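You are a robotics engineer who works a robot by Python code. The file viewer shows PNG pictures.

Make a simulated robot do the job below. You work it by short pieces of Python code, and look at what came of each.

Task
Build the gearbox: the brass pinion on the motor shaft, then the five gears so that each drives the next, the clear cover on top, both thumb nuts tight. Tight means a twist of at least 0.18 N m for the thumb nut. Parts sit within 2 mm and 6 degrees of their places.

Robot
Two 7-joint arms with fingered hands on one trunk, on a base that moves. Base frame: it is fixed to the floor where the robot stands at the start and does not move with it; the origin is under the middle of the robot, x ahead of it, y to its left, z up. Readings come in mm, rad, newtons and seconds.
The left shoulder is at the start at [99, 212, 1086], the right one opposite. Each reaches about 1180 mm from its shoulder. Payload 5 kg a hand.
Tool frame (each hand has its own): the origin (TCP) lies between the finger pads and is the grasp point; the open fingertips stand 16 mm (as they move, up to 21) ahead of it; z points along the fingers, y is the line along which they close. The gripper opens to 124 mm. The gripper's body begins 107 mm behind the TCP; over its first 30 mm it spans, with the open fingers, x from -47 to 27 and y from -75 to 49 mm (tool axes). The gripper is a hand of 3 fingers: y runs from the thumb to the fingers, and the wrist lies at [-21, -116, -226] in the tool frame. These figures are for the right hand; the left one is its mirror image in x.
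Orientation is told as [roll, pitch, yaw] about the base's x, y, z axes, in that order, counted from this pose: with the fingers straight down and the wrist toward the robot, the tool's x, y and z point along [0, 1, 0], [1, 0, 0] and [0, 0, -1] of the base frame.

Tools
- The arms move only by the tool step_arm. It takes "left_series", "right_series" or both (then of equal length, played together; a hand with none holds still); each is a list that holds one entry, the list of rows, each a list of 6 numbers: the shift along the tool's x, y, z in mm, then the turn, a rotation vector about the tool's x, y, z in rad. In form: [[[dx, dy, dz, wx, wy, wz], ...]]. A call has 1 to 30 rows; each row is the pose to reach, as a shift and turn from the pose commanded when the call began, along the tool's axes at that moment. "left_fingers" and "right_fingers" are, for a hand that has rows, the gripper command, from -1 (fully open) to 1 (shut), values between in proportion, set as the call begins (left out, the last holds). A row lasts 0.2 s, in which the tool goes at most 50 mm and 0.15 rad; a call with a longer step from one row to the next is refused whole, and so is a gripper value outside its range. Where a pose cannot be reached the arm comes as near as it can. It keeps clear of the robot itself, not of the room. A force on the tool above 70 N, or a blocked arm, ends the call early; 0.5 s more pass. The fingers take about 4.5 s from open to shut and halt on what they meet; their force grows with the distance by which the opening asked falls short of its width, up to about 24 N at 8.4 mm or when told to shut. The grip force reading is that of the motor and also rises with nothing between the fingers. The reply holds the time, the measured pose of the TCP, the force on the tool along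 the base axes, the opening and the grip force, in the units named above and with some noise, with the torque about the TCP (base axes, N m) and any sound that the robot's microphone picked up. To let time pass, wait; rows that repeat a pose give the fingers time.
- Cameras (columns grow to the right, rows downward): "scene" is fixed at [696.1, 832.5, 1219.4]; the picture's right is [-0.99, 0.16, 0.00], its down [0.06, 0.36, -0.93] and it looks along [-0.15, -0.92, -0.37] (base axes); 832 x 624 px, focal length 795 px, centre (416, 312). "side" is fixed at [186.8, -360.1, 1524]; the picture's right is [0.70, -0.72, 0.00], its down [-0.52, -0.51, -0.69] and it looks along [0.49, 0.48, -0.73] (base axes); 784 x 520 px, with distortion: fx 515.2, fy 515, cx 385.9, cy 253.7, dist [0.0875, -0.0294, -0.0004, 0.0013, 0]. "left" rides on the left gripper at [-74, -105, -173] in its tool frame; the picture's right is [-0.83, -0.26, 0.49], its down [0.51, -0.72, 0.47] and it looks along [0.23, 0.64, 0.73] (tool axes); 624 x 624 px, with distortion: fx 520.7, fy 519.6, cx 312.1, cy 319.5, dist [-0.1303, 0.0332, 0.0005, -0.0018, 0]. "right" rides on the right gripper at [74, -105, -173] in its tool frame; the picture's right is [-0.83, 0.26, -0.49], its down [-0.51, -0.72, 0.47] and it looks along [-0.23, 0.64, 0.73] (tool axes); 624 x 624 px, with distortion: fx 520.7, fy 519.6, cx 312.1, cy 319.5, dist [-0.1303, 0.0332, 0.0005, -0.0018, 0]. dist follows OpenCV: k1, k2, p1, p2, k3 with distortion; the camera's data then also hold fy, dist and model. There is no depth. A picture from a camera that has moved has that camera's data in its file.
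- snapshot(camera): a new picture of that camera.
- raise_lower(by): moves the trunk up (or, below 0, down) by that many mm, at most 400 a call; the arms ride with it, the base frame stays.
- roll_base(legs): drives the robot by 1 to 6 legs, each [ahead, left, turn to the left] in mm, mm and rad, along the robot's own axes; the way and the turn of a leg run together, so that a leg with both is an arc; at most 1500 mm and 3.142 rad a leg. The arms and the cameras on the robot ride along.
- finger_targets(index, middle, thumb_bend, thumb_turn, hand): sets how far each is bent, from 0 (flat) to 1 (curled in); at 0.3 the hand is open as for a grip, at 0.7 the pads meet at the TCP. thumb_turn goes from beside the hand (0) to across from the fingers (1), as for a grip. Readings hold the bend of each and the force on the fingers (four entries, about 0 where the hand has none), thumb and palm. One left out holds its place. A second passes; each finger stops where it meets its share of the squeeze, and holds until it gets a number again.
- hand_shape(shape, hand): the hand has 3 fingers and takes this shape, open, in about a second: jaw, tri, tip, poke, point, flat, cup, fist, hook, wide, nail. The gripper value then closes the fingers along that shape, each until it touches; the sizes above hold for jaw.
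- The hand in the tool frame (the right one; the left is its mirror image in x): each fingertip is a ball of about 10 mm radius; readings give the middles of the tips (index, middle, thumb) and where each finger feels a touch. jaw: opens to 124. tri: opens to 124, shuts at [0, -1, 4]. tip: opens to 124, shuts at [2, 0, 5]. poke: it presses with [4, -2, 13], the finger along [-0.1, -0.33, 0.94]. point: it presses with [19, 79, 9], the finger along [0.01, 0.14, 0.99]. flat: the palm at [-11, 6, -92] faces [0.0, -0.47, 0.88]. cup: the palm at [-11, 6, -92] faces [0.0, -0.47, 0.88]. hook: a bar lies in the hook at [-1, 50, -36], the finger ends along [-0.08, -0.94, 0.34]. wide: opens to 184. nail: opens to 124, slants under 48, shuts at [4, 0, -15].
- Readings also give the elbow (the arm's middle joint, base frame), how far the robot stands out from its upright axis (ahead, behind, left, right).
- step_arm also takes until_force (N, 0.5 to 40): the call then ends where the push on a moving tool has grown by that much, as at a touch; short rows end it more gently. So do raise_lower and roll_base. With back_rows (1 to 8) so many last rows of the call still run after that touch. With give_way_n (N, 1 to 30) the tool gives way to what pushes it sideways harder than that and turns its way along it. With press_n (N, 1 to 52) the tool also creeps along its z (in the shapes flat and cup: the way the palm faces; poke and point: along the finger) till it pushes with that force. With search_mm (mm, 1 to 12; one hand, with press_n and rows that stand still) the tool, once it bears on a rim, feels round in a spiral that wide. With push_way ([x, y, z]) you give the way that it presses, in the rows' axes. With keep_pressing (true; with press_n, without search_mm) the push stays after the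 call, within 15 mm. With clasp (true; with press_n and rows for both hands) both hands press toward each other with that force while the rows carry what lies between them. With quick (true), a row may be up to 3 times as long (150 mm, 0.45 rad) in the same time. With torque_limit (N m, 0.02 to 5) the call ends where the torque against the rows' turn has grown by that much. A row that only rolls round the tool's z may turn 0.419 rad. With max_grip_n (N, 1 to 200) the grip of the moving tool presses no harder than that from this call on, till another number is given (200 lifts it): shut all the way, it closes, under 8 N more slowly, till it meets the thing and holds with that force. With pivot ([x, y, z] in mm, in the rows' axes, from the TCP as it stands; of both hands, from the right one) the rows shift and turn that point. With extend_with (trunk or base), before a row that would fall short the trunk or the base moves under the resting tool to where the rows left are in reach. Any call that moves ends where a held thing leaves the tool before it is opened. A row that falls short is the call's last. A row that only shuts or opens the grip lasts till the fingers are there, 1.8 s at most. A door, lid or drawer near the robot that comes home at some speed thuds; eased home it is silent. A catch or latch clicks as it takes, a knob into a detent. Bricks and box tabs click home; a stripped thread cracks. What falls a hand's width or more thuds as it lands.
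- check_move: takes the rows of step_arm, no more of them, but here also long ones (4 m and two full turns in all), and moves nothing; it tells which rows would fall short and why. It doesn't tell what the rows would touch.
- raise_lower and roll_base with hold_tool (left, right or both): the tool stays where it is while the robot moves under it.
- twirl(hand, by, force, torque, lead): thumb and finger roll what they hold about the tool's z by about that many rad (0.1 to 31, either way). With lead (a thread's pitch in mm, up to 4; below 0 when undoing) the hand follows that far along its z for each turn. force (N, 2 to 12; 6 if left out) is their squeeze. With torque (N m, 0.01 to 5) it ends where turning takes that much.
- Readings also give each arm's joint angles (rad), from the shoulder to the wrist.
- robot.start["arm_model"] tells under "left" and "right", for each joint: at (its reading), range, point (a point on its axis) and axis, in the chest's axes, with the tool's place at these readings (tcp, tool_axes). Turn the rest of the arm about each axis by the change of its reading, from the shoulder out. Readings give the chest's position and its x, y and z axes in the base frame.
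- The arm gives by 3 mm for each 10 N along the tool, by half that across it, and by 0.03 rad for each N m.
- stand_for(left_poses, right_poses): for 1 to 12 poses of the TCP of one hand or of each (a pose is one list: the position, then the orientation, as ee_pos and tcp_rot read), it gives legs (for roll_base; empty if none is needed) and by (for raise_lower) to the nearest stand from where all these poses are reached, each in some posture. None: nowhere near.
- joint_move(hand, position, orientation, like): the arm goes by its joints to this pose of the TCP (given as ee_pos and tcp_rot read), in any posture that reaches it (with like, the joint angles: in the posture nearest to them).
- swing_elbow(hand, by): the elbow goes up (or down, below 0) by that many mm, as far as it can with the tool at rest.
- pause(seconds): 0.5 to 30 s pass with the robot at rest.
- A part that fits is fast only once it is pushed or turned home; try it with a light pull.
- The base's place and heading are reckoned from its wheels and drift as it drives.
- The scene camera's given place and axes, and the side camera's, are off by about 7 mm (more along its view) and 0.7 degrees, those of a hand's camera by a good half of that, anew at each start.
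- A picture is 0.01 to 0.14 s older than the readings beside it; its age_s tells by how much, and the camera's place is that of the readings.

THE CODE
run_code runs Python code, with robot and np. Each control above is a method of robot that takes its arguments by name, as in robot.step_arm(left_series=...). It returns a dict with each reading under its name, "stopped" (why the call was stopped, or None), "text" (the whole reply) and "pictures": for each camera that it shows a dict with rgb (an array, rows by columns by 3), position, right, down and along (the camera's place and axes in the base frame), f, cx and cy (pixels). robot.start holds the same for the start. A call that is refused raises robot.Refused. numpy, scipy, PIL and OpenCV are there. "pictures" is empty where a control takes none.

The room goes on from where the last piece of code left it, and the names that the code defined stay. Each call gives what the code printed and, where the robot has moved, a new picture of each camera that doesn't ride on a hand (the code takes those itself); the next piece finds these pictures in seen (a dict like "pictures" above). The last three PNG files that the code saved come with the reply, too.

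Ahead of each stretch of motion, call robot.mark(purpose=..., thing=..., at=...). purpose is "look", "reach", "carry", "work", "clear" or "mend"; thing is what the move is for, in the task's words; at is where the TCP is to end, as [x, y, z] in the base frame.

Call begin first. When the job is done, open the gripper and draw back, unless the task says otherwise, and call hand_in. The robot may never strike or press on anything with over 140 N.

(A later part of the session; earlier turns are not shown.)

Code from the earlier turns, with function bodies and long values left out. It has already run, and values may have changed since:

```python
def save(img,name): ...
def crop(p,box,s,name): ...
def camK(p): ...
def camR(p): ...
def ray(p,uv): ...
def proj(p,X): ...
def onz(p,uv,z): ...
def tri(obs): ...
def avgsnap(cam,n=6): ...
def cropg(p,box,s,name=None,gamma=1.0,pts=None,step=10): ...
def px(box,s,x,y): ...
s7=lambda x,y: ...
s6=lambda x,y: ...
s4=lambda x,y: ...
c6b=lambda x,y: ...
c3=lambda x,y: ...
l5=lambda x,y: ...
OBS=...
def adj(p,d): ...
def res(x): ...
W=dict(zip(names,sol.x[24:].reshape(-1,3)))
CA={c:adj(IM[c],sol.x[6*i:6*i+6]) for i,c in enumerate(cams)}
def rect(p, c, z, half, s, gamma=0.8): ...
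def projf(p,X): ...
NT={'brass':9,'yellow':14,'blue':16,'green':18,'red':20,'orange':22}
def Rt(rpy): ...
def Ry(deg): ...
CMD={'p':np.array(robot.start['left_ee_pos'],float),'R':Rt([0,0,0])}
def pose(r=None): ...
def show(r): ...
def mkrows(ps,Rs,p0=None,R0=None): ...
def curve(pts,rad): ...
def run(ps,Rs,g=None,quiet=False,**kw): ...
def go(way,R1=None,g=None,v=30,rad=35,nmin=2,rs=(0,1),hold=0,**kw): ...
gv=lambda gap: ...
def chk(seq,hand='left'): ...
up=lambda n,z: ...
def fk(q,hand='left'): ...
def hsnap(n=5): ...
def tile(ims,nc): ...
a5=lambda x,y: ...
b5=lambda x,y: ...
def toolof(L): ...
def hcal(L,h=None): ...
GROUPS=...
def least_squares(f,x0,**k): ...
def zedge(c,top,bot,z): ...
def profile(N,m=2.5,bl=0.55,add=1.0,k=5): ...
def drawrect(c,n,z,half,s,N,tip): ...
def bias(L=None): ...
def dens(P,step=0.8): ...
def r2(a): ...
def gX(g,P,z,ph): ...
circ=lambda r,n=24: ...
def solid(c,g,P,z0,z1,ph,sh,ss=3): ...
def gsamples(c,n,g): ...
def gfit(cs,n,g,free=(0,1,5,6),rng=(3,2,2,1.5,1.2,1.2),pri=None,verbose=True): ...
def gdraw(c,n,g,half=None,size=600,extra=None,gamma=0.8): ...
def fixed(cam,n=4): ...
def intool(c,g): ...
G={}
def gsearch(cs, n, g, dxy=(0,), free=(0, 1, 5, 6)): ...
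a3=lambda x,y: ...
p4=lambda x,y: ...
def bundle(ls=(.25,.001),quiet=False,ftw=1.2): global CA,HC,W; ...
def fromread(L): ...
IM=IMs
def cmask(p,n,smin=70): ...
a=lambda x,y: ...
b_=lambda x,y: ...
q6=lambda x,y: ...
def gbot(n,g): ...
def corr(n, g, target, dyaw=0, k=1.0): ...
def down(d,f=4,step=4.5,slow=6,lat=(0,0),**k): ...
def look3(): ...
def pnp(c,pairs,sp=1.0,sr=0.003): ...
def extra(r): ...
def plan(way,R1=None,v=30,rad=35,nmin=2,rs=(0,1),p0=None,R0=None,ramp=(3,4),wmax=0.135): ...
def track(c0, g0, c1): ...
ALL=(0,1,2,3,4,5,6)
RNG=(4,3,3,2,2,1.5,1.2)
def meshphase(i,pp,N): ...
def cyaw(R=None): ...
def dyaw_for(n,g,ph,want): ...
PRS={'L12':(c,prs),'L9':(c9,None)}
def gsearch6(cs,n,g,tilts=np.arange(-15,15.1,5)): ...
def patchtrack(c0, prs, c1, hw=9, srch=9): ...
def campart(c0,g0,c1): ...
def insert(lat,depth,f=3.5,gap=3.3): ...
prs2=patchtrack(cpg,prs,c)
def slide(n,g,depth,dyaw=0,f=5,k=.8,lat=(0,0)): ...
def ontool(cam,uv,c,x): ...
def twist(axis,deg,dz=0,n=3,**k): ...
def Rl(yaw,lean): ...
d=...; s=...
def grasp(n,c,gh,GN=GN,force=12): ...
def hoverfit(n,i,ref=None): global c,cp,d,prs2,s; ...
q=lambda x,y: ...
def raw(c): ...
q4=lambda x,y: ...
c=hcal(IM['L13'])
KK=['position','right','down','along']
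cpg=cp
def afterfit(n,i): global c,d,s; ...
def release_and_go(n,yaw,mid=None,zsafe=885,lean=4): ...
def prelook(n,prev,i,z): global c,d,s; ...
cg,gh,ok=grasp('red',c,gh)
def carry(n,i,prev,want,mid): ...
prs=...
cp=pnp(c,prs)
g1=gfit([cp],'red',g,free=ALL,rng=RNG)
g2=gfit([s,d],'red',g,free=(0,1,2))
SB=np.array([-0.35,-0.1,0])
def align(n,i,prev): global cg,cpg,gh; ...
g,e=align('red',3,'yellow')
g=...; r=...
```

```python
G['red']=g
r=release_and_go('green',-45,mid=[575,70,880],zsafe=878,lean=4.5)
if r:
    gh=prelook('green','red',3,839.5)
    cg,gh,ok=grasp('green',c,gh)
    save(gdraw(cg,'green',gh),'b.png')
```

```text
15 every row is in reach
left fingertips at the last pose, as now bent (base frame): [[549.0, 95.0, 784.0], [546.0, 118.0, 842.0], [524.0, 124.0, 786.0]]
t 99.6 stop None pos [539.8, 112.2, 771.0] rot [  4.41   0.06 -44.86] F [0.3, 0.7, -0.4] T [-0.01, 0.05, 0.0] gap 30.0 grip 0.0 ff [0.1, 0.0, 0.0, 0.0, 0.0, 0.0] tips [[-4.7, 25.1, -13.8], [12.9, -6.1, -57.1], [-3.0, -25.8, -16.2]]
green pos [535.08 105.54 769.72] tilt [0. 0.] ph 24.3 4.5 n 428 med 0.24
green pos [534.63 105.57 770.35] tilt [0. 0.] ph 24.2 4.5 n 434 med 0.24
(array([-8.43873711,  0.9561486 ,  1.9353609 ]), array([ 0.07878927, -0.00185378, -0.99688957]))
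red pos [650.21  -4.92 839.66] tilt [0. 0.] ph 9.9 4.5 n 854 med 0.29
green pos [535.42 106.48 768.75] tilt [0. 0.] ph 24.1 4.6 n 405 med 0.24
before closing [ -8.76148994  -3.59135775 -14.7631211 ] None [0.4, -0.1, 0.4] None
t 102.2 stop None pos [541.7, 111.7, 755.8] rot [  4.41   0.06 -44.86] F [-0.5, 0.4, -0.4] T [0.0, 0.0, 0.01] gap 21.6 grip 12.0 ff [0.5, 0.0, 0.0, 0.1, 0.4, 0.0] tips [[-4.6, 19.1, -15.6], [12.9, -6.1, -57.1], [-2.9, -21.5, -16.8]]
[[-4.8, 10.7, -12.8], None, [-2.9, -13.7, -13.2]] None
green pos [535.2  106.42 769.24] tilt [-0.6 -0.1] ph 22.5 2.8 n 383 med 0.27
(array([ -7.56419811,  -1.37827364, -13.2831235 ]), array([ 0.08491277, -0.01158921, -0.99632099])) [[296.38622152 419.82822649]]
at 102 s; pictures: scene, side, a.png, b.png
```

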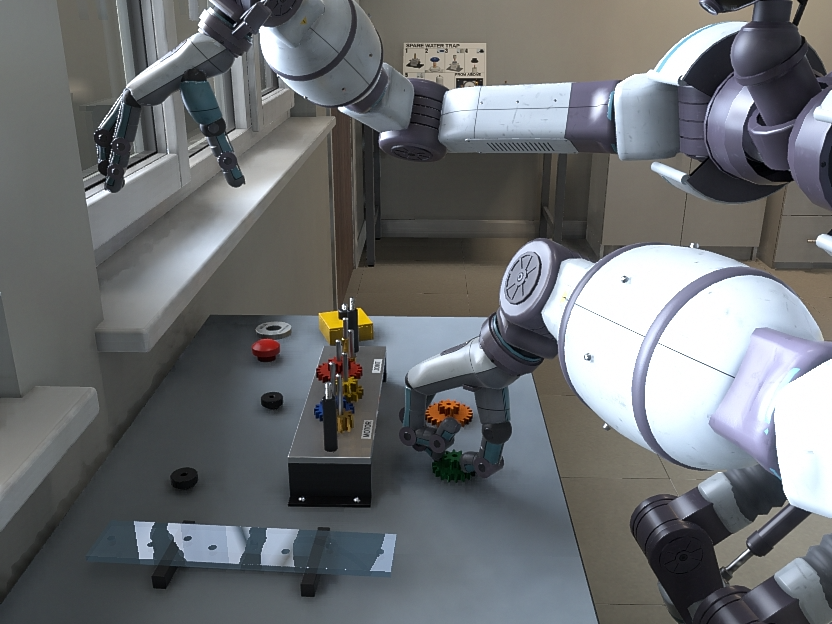

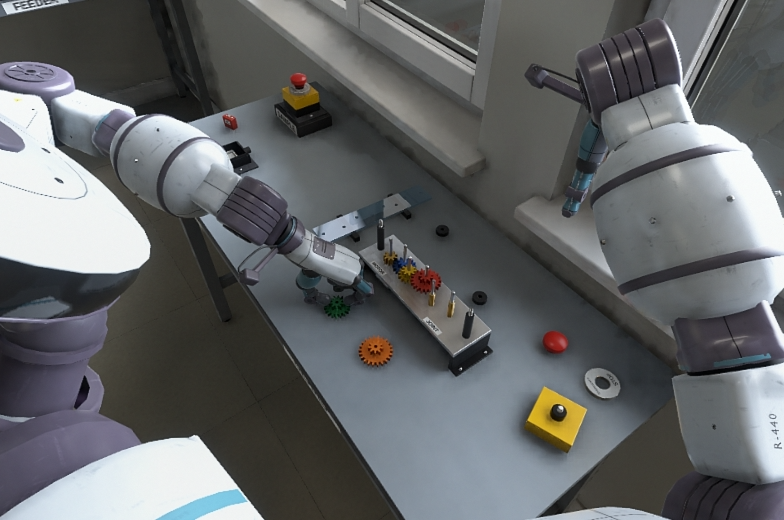

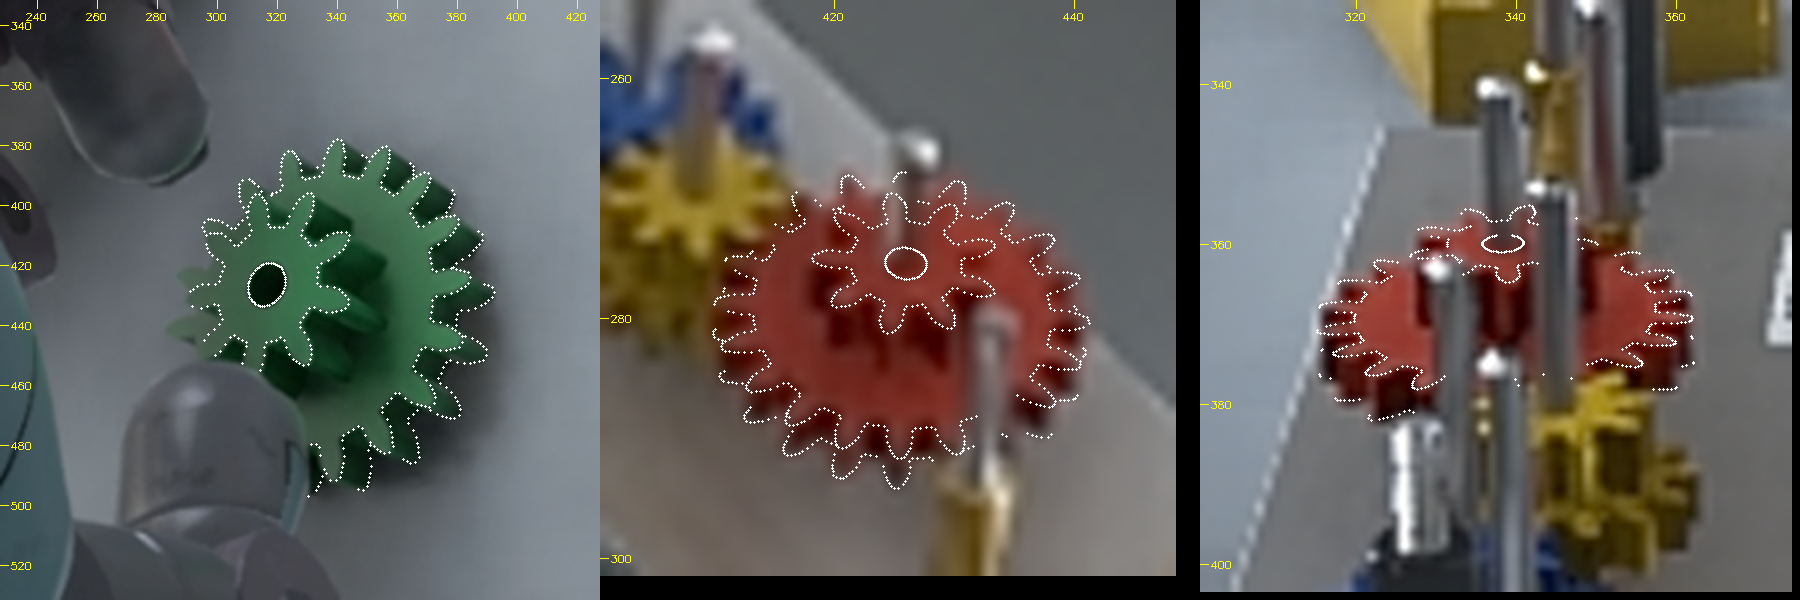

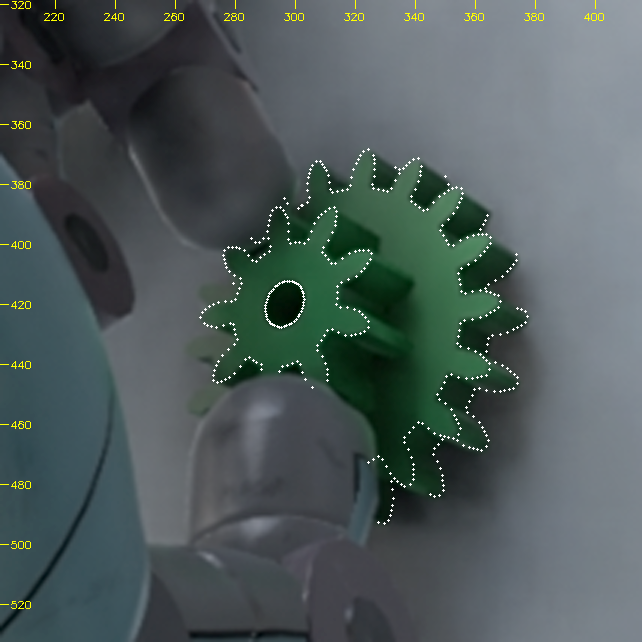

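```python
G['red'][2]=839.6; G['red'][5]=np.radians(10.7)
r=run([CMD['p']]*2,[CMD['R']]*2,g=1); print(r.get('left_touch'))
cg=hcal(hsnap(4)); gh=gsearch([cg],'green',gh,dxy=(-1,0,1),free=ALL); print(intool(cg,gh),projf(cg,gh[:3]))
if r['left_finger forces'][0]>5:
    r=carry('green',4,'red',-40,(575,40))
    if r: g=hoverfit('green',4,(CA['L13'],[(n,o['L13']) for n,o in OBS.items() if 'L13' in o and n not in ('s3','b3','b2','s4')]))
```

```text
t 103.2 stop None pos [540.8, 112.5, 755.5] rot [  4.41   0.17 -44.86] F [-0.5, 0.0, 2.4] T [0.04, 0.03, 0.03] gap 16.6 grip 12.2 ff [10.0, 0.0, 0.0, 0.0, 9.9, 0.0] tips [[-5.2, 16.7, -13.7], [13.3, -4.0, -69.2], [-2.7, -21.2, -16.9]]
[[-4.8, 11.2, -9.1], None, [-7.2, -14.2, -8.9]]
green pos [535.02 107.11 768.61] tilt [-0.4 -0.4] ph 23.7 4.0 n 335 med 0.26
(array([ -8.15012214,  -1.9923518 , -12.99258725]), array([ 0.07685976, -0.01428488, -0.99693958])) [[298.44057078 420.71957751]]
4.382763215430586 0.4236477381342949 -44.57635226186571
15 every row is in reach
left fingertips at the last pose, as now bent (base frame): [[648.0, -46.0, 888.0], [643.0, -22.0, 945.0], [622.0, -19.0, 892.0]]
t 106.5 stop None pos [640.7, -30.1, 873.5] rot [  4.7    0.63 -44.35] F [0.1, 0.1, 0.0] T [0.0, 0.03, 0.0] gap 15.9 grip 12.6 ff [9.6, 0.0, 0.0, 0.0, 9.5, 0.0] tips [[-5.2, 16.7, -13.7], [13.2, -3.2, -70.7], [-3.0, -21.7, -16.1]]
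[[-3.6, 9.5, -9.1], None, [-7.2, -14.5, -8.0]]
tracked ['pB', 's5']
green pos [633.75 -34.79 888.14] tilt [-1.2 -0.6] ph 23.6 4.2 n 375 med 0.28
green pos [634.22 -34.83 887.56] tilt [-1.1 -0.8] ph 23.8 4.2 n 728 med 0.33
(array([ -7.93494038,  -2.12784029, -12.63046103]), array([ 0.08841016, -0.03077645, -0.99560859])) [[298.54353192 421.60709721]] off [ 0.93 -1.09  5.11] [ 0.38 -1.11  5.65]
at 107 s; pictures: scene, side, a.png, b.png
```

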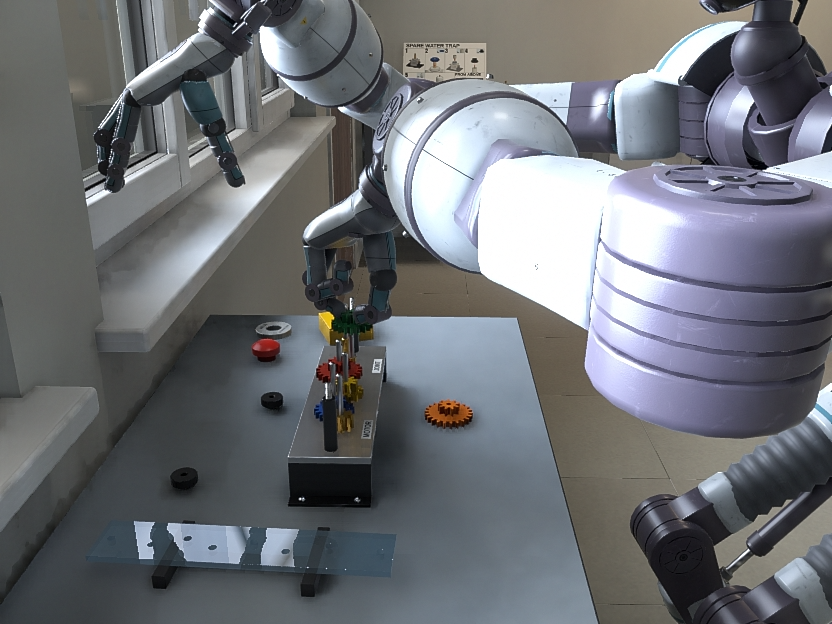

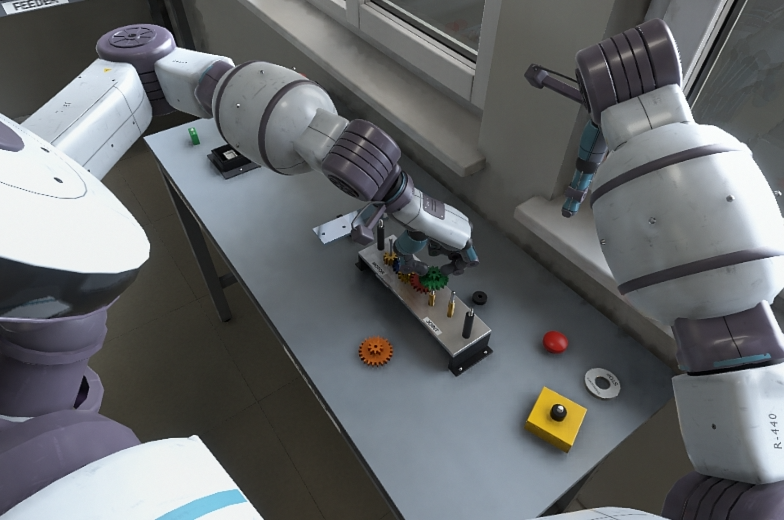

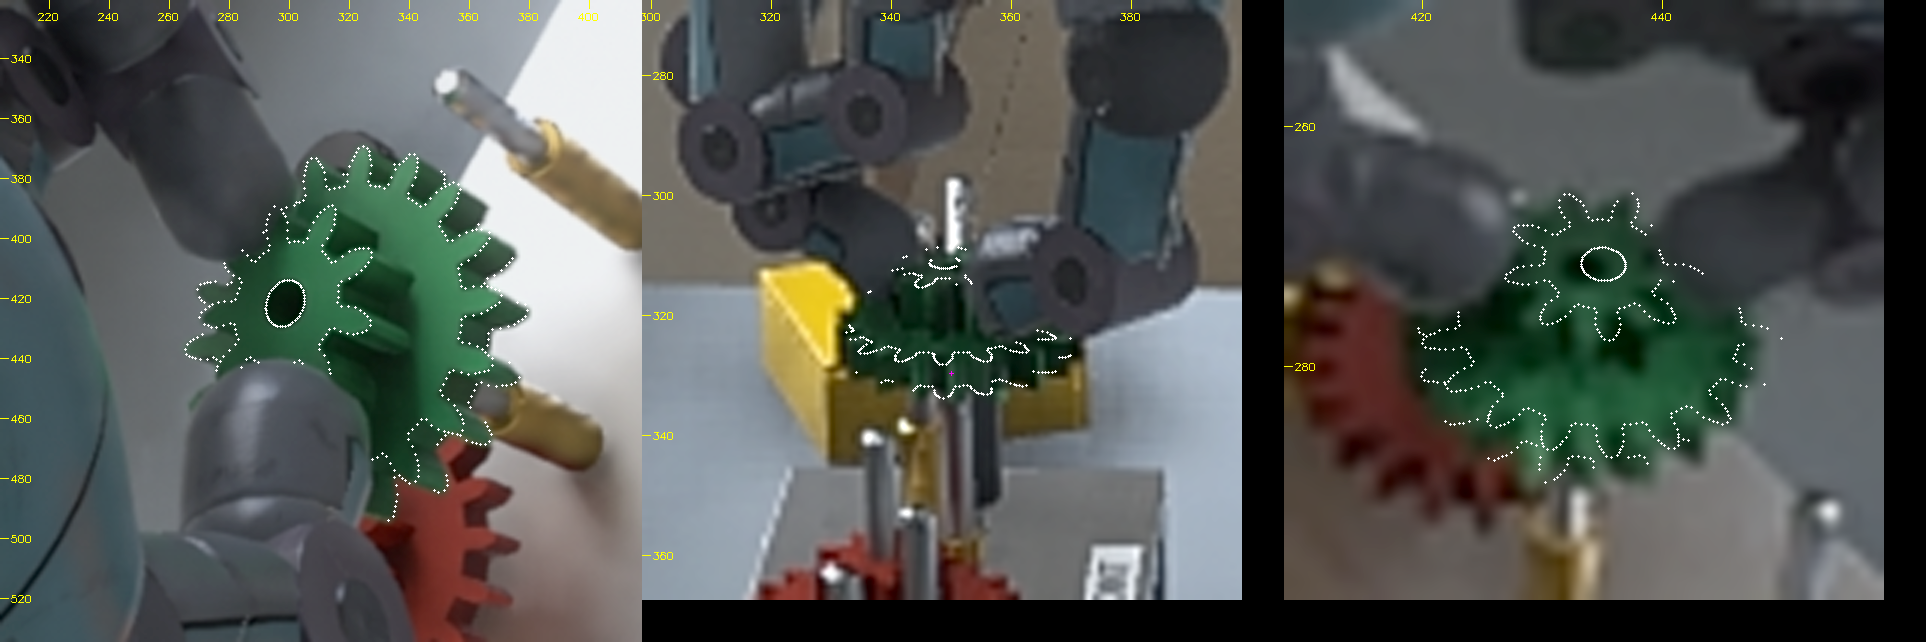

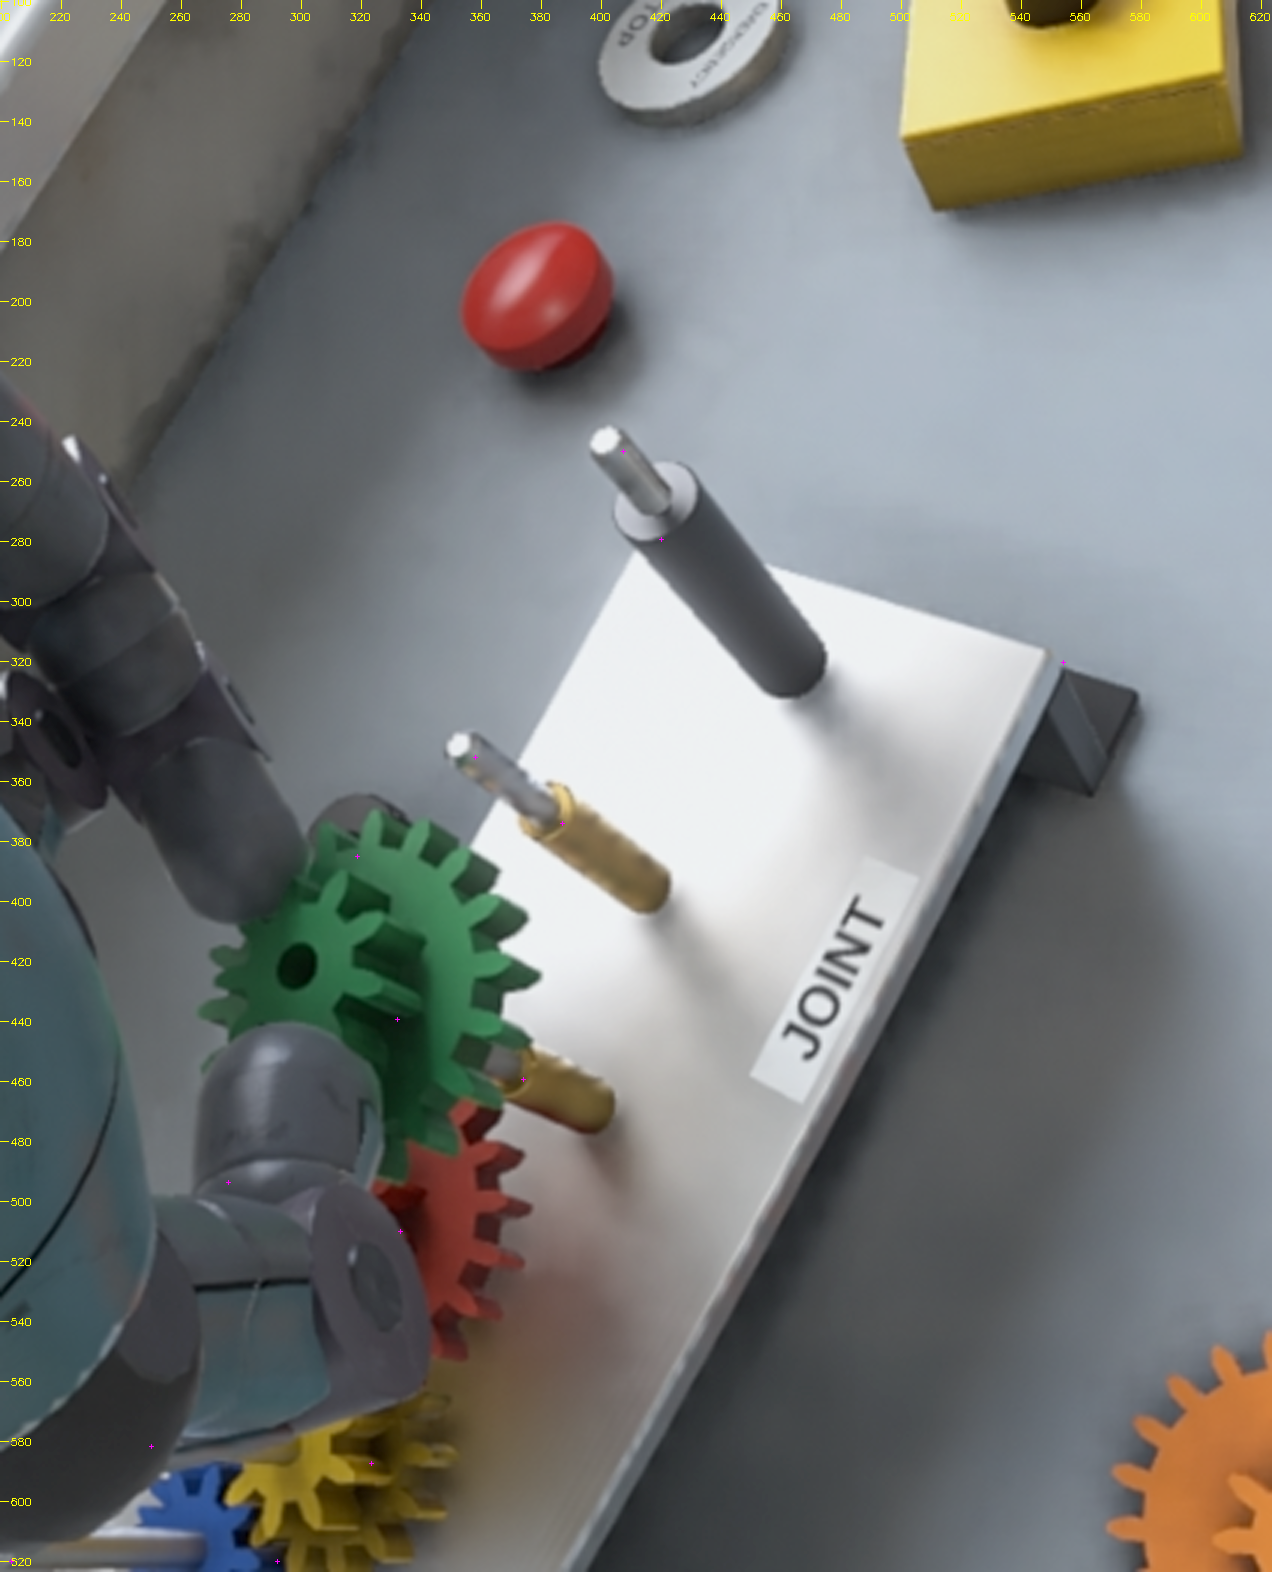

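```python
IM['L14']=raw(PRS['L14'][0]); IM['L15']=raw(c)
for n,uv in PRS['L14'][1]: OBS[n]['L14']=uv
prs=[('s5',q(459,745)),('pB',q(604,440)),('b5',q(546,811)),('cB1',q(1048,649)),('ring',q(687,33))]
q12=lambda x,y:px((200,150),3,x,y)
for k,(a13,a14,a15,a12) in enumerate([((989,503),(1201,970),(868,857),(1247,386)),((1045,514),(1247,1022),(918,878),None),((958,723),(1013,1184),(802,1103),(1168,601)),((903,706),(974,1127),(749,1075),(1115,574))]):
    OBS['j%d'%k]={'L13':q(*a13),'L14':q(*a14)}; prs.append(('j%d'%k,q(*a15)))
    if a12: OBS['j%d'%k]['L12']=q12(*a12)
OBS['tB']={'L13':q(793,158),'L14':q(1163,538)}; prs.append(('tB',q(655,502)))
for n,uv in prs: OBS[n]['L15']=uv
go_=gsearch([c],'orange',np.r_[W['orange'],0,0,0,0],dxy=np.arange(-4,4.1,1)); OBS['orange']['L15']=tuple(projf(c,go_[:3])[0]); print(W['orange'])
GROUPS.append(['j0','j1','j2','j3'])
Wold={k:v.copy() for k,v in W.items()}
bundle((.8,.002))
for n in W:
    if n[0] in 'sptj': print(n,W[n].round(2),(W[n]-Wold.get(n,W[n])).round(2))
cp=CA['L15']; c=hcal(IM['L15']); s.update({k:CA['C0'][k] for k in KK}); d.update({k:CA['S0'][k] for k in KK}); REF=(cp,prs)
g1=gsearch([cp],'green',g,dxy=(-2,-1,0,1,2),free=ALL); g1=gfit([cp],'green',g1,free=ALL,rng=RNG); g=gfit([cp,s,d],'green',g1,free=ALL); g2=gfit([s,d],'green',g,free=(0,1,2))
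for h in [g1,g,g2]: print((gbot('green',h)-W['s4']).round(2))
gr=gfit([cp],'red',np.r_[W['s3'][:2],839.6,0,0,G['red'][5:]],free=(0,1,6)); print(np.degrees(G['red'][6])%18)
save(tile([gdraw(cp,'green',g),gdraw(s,'green',g,extra=[W['s4']],half=50),gdraw(d,'green',g)],3),'a.png')
```

```text
orange pos [520.88 -11.75 769.71] tilt [0. 0.] ph 20.3 2.4 n 162 med 0.23
[518.42447952 -10.55151661 769.71331459]
S0 rms 0.27 []
C0 rms 0.31 [('s0', [1.1, -0.3]), ('s1', [1.1, -0.2])]
L0 rms 0.14 []
R0 rms 0.02 []
L1 rms 0.37 [('b3', [-0.4, -1.1]), ('b5', [0.8, 1.2])]
L2 rms 0.29 []
L7 rms 0.34 [('b4', [0.9, -0.9])]
L13 rms 0.37 [('b5', [-0.6, -1.4])]
L12 rms 0.29 []
L9 rms 0.31 []
L14 rms 0.27 []
L15 rms 0.23 []
cost 129.5 HC [-3.4117e+00  3.0977e+00  2.6399e+00 -3.2000e-03  4.0000e-03  3.9000e-03] s0 [656.05  85.91 864.49] green [535.45 106.53 769.63]
{'S0': [-2.32, 0.54, -0.56, -7.9, 5.2, -1.0], 'C0': [-1.26, 2.54, 3.07, -7.0, 3.3, 1.2], 'L0': [-0.11, 0.25, 0.52, 0.1, -1.4, 0.6], 'R0': [2.21, -0.33, 0.32, -0.6, -3.9, -0.1], 'L1': [0.54, -0.22, 0.56, -0.6, -1.6, -0.9], 'L2': [-0.05, 0.23, 0.25, 1.6, -0.4, -0.7], 'L7': [-0.47, -0.21, 0.6, -0.3, 1.7, 1.3], 'L13': [0.4, 0.03, -0.46, -1.1, -0.1, -1.3], 'L12': [0.01, -0.72, -1.28, -1.6, 0.9, 0.5], 'L9': [0.37, 0.58, 0.3, -0.0, 1.3, 1.1], 'L14': [0.78, -0.15, 0.04, 0.8, -1.2, -0.4], 'L15': [-1.78, 0.61, -1.17, 0.7, 1.4, -0.2]}
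pA [668.77 124.86 874.7 ] [0.18 0.06 0.21]
pB [ 625.13 -117.96  874.71] [0.5  0.01 0.22]
s0 [656.05  85.91 864.49] [ 0.2  -0.11  0.04]
s1 [661.16  55.32 864.47] [ 0.21 -0.12  0.04]
s2 [645.83  31.07 864.47] [ 0.22 -0.13  0.04]
s3 [650.82  -4.93 864.49] [ 0.26 -0.11  0.04]
s4 [633.83 -34.19 864.5 ] [ 0.28 -0.11  0.04]
s5 [637.68 -72.8  864.51] [ 0.4  -0.18  0.04]
j0 [600.89 -86.4  800.58] [0. 0. 0.]
j1 [591.46 -84.77 800.57] [0. 0. 0.]
j2 [598.55 -45.33 800.57] [0. 0. 0.]
j3 [608.2  -47.16 800.58] [0. 0. 0.]
tB [ 624.91 -117.76  857.52] [0. 0. 0.]
green pos [632.15 -34.21 886.33] tilt [-0.8 -0.7] ph 23.6 4.2 n 364 med 0.28
green pos [631.75 -34.15 886.71] tilt [-1.2 -0.5] ph 23.7 4.2 n 364 med 0.29
green pos [631.52 -34.08 887.06] tilt [-1.2 -0.4] ph 23.6 4.3 n 902 med 0.31
green pos [632.24 -33.51 887.16] tilt [-1.2 -0.4] ph 23.6 4.3 n 523 med 0.19
[-1.93 -0.34  4.22]
[-2.18 -0.28  4.56]
[-1.45  0.29  4.66]
red pos [650.5   -5.19 839.6 ] tilt [0. 0.] ph 10.7 5.0 n 173 med 0.22
5.593698345018422
at 107 s; pictures: a.png
```

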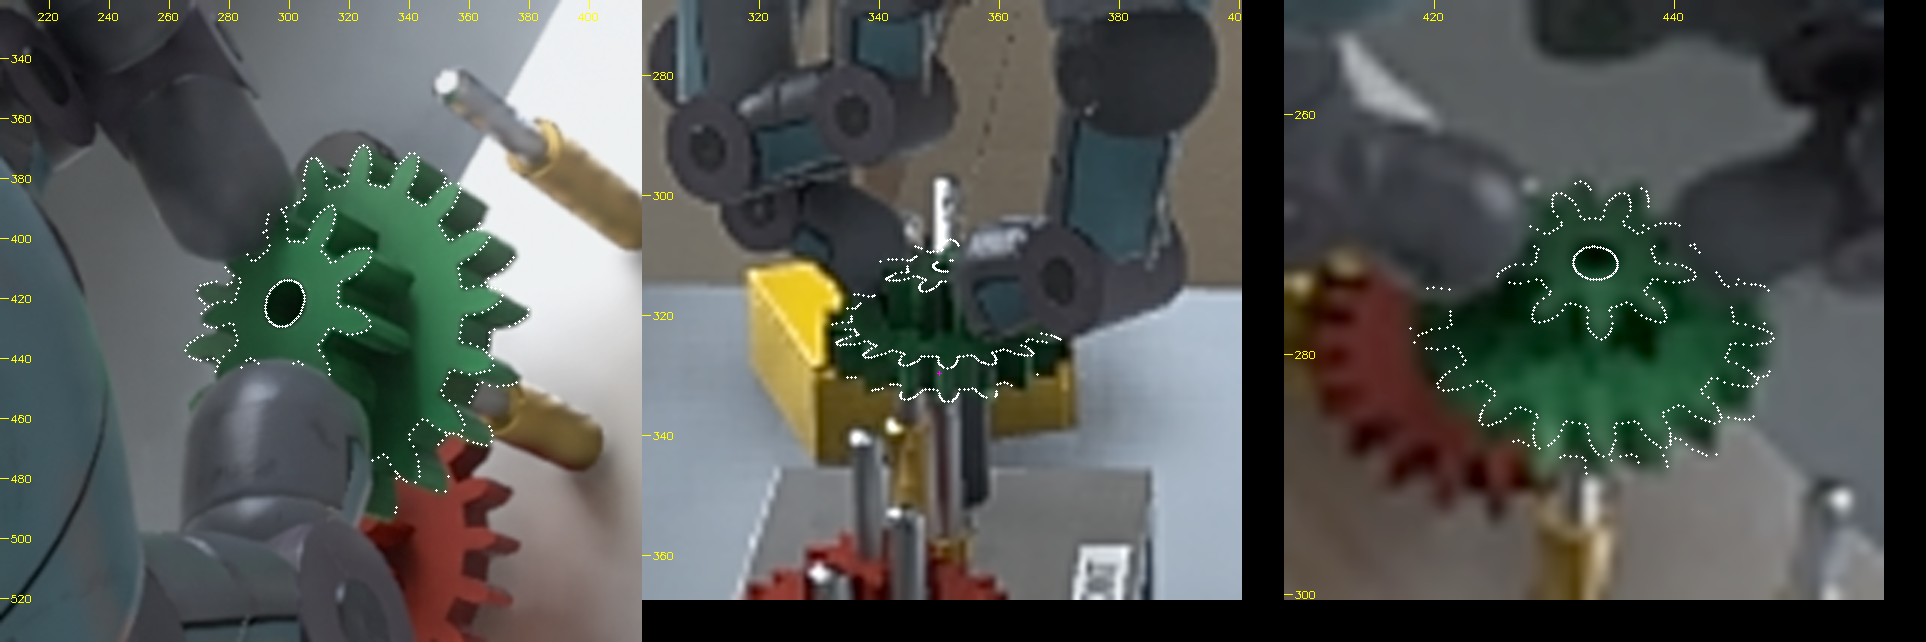

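```python
SB=np.array([-0.45,-0.1,0])
g,e=align('green',4,'red'); print(e)
if np.linalg.norm(e[:2])<0.9 and np.abs(g[3:5]).max()<0.02 and len(prs2)>=4:
    r=insert(e[:2]*.9,g[2]-851.5,f=5,gap=-e[2]); print(r.get('left_touch'))
    g=afterfit('green',4)
import os; os.remove('b.png')
```

```text
dyaw 0.1227409959768746
t 107.5 stop None pos [641.9, -30.0, 873.1] rot [  5.33   1.6  -44.46] F [-0.6, -0.2, -1.1] T [0.0, 0.0, 0.02] gap 15.9 grip 11.7 ff [9.6, 0.0, 0.0, 0.0, 9.3, 0.0] tips [[-5.2, 16.7, -13.7], [13.2, -3.2, -70.7], [-3.0, -21.7, -16.1]]
tracked ['s5', 'pB', 'b5', 'cB1', 'ring', 'j0', 'j1', 'j2', 'j3', 'tB']
pnp [-0.69  0.49 -0.04] [ 0.8 -2.   0.5] [-0.3  0.   0.  -0.1 -0.3 -0.2 -0.2  0.9 -0.3 -0.1  0.7  0.1  0.1 -0.5
 -0.3 -0.1  0.2 -0.   0.3 -0. ]
green pos [633.7  -34.3  886.44] tilt [-0.  -0.2] ph 23.8 4.2 n 380 med 0.3
green pos [633.89 -34.28 886.26] tilt [-0.1 -0.1] ph 23.8 4.2 n 929 med 0.29
(array([ -7.79672368,  -3.04988705, -13.05274684]), array([ 0.09336176, -0.03060884, -0.99516164])) [[298.40003127 421.72326737]] off [ 0.09 -0.11  3.76] [-0.11 -0.12  3.98]
[-0.53678708  0.01368629 -3.75685152]
t 109.6 stop stopped in row 8 (left hand): the force on the tool changed by as much as was asked; the commanded pose now lies on the row's line, as far along as the tool got pos [640.7, -29.3, 867.8] rot [  5.33   1.55 -44.46] F [-0.2, 0.6, -0.2] T [0.03, 0.01, -0.03] gap 15.9 grip 11.6 ff [9.7, 0.1, 0.0, 0.0, 10.0, 0.0] tips [[-5.2, 16.7, -13.7], [13.2, -3.2, -70.7], [-3.0, -21.7, -16.1]]
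[[-3.5, 9.9, -9.4], None, [-6.8, -14.7, -7.6]]
green pos [633.81 -34.62 881.52] tilt [ 0.1 -0.1] ph 23.7 4.1 n 369 med 0.26
(array([ -8.21019239,  -2.61009103, -13.07953517]), array([ 0.09130637, -0.03007032, -0.99536874])) [[298.71958358 422.03598005]] [ 2.92881082e-02 -4.12476338e-01  3.50760474e+01]
at 110 s; pictures: scene, side, a.png
```

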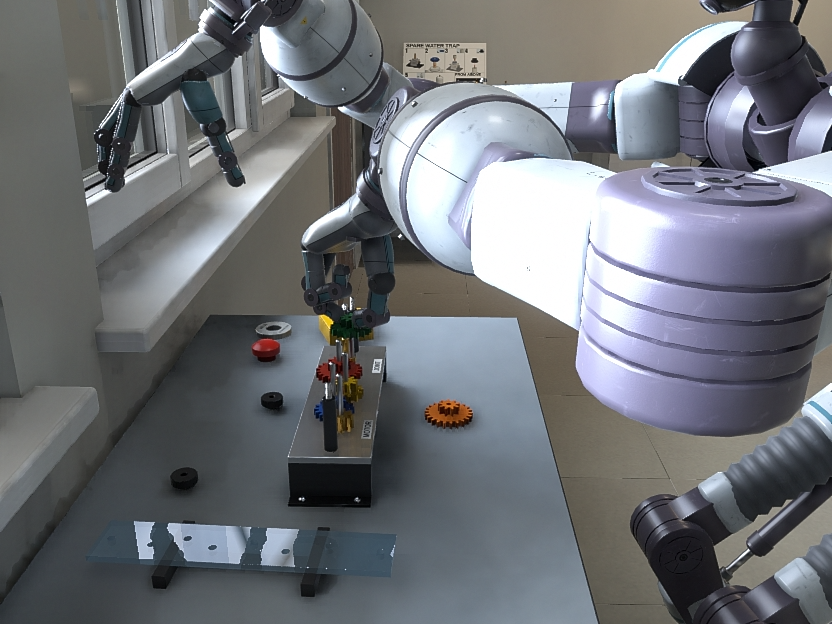

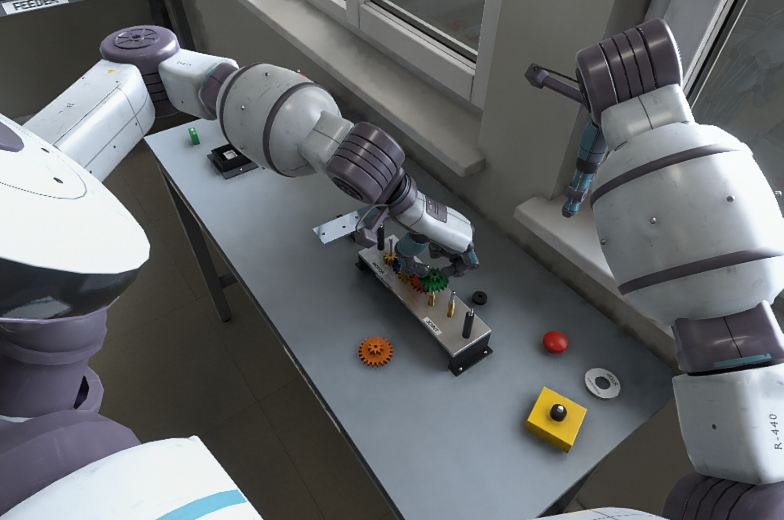

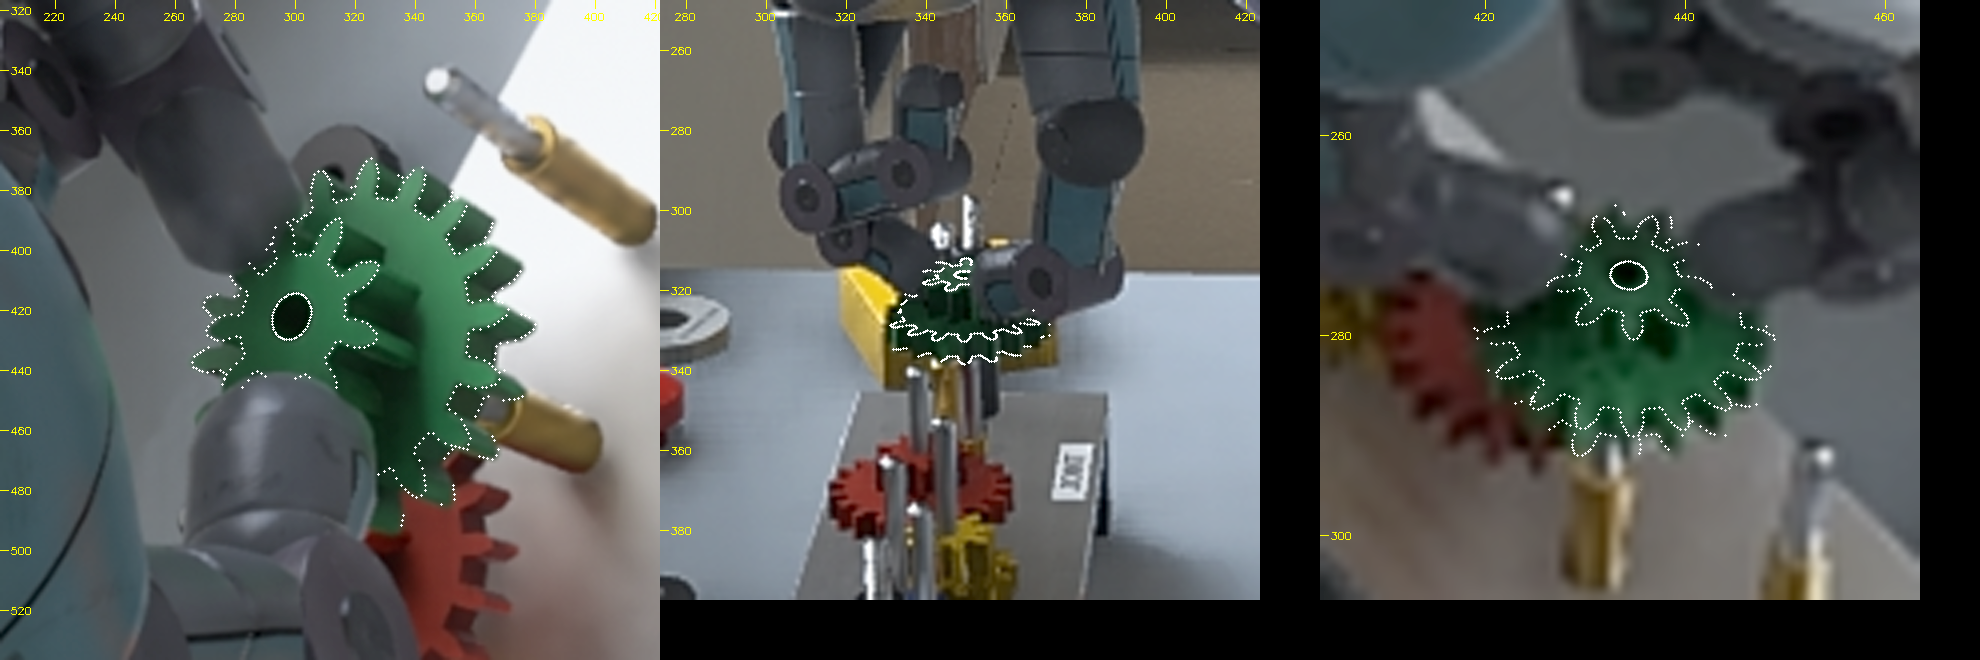

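```python
g=hoverfit('green',4); g2=gfit([s,d],'green',g,free=(0,1,2)); print((gbot('green',g2)-W['s4']).round(2), cp['position']-cpg['position'])
gr=gfit([cp],'red',gr,free=(0,1,6)); print(gr[:2]-W['s3'][:2])
E=np.vstack([np.c_[circ(4.75,16)+W[k][:2],np.full(16,z)] for k in ['b4','b5'] for z in [800.4,W[k][2]]])
cropg(cp,(335,330,435,480),8,'b.png',0.9,pts=projf(cp,E)); os.remove('a.png')
```

```text
tracked ['s5', 'pB', 'b5', 'cB1', 'ring', 'j0', 'j1', 'j2', 'j3', 'tB']
pnp [-1.    0.55 -0.72] [-2.2 -2.9 -2.2] [-0.1  0.1  0.2  0.1  0.4  0.2 -0.1  0.6 -0.1 -0.4 -1.  -0.8  0.3 -0.1
 -0.2  0.2  0.4  0.3  0.1 -0.3]
green pos [633.11 -34.69 881.33] tilt [-0.  -0.2] ph 23.6 4.0 n 365 med 0.24
green pos [633.29 -34.64 881.1 ] tilt [-0.1 -0.2] ph 23.8 4.0 n 973 med 0.29
(array([ -8.63042647,  -2.95484113, -12.6884045 ]), array([ 0.09346829, -0.03435917, -0.99502921])) [[298.67855504 422.18152726]] off [-0.48 -0.49 -1.4 ] [-0.65 -0.5  -1.18]
green pos [633.63 -33.89 881.22] tilt [-0.1 -0.2] ph 23.8 4.0 n 577 med 0.23
[-0.14  0.26 -1.28] [-0.31167697 -0.13659577 -5.28885123]
red pos [650.49  -5.21 839.6 ] tilt [0. 0.] ph 10.7 5.3 n 150 med 0.24
[-0.33004145 -0.27778486]
at 110 s; pictures: b.png
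```

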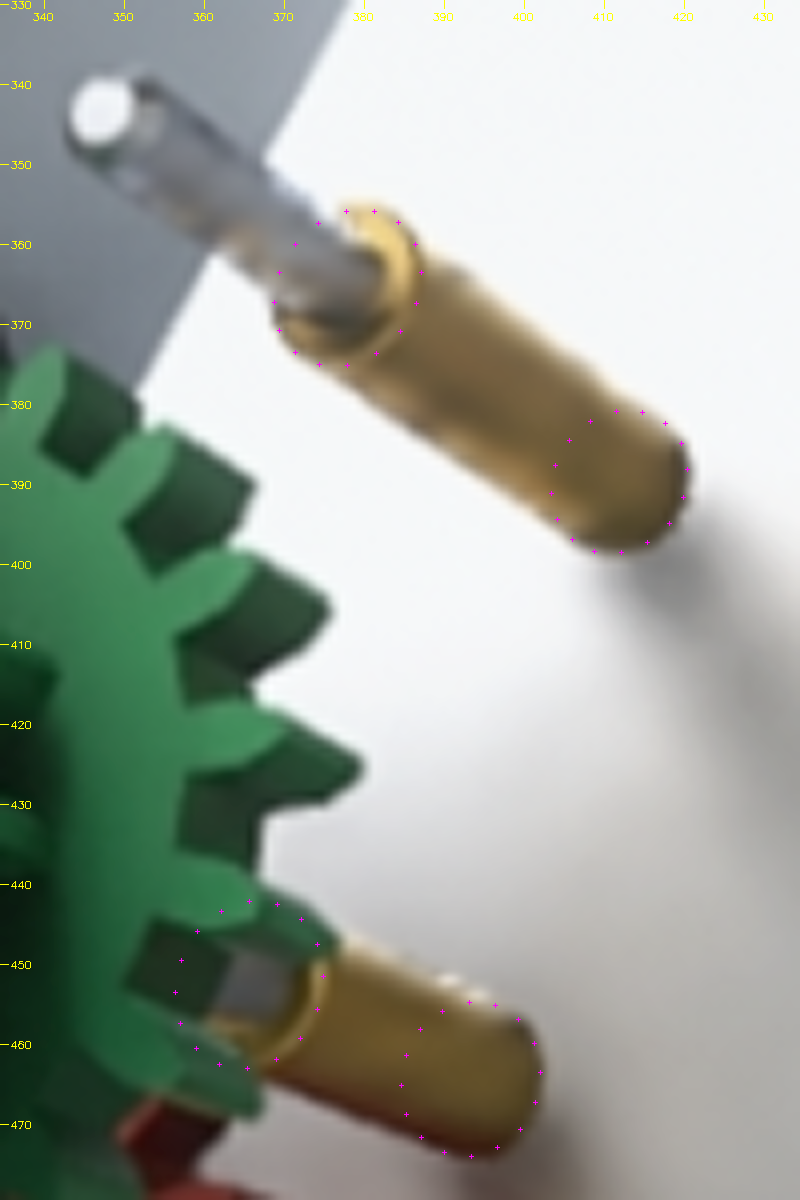

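```python
gh=g; cg=cp; cpg=cp
r=insert((0.4,0.4),g[2]-851.5,f=6,gap=1.5); print(r.get('left_touch'))
g=afterfit('green',4); os.remove('b.png')
```

```text
t 112.4 stop None pos [641.3, -28.8, 838.8] rot [  5.33   1.55 -44.46] F [0.7, -1.5, 0.5] T [-0.02, 0.02, 0.02] gap 15.8 grip 11.8 ff [10.2, 0.0, 0.1, 0.0, 9.2, 0.1] tips [[-5.2, 16.7, -13.7], [13.2, -3.2, -70.7], [-3.0, -21.7, -16.1]]
[[-4.7, 10.2, -9.1], None, [-6.9, -14.7, -9.1]]
green pos [632.6  -33.41 851.37] tilt [-0.6 -0.2] ph 24.6 4.7 n 309 med 0.27
(array([ -8.36033454,  -2.61565357, -12.8560787 ]), array([ 0.09895391, -0.03869017, -0.99433958])) [[299.35092658 422.0666237 ]] [-1.14265234  0.55086974  4.92884994]
at 112 s; pictures: scene, side, a.png
```

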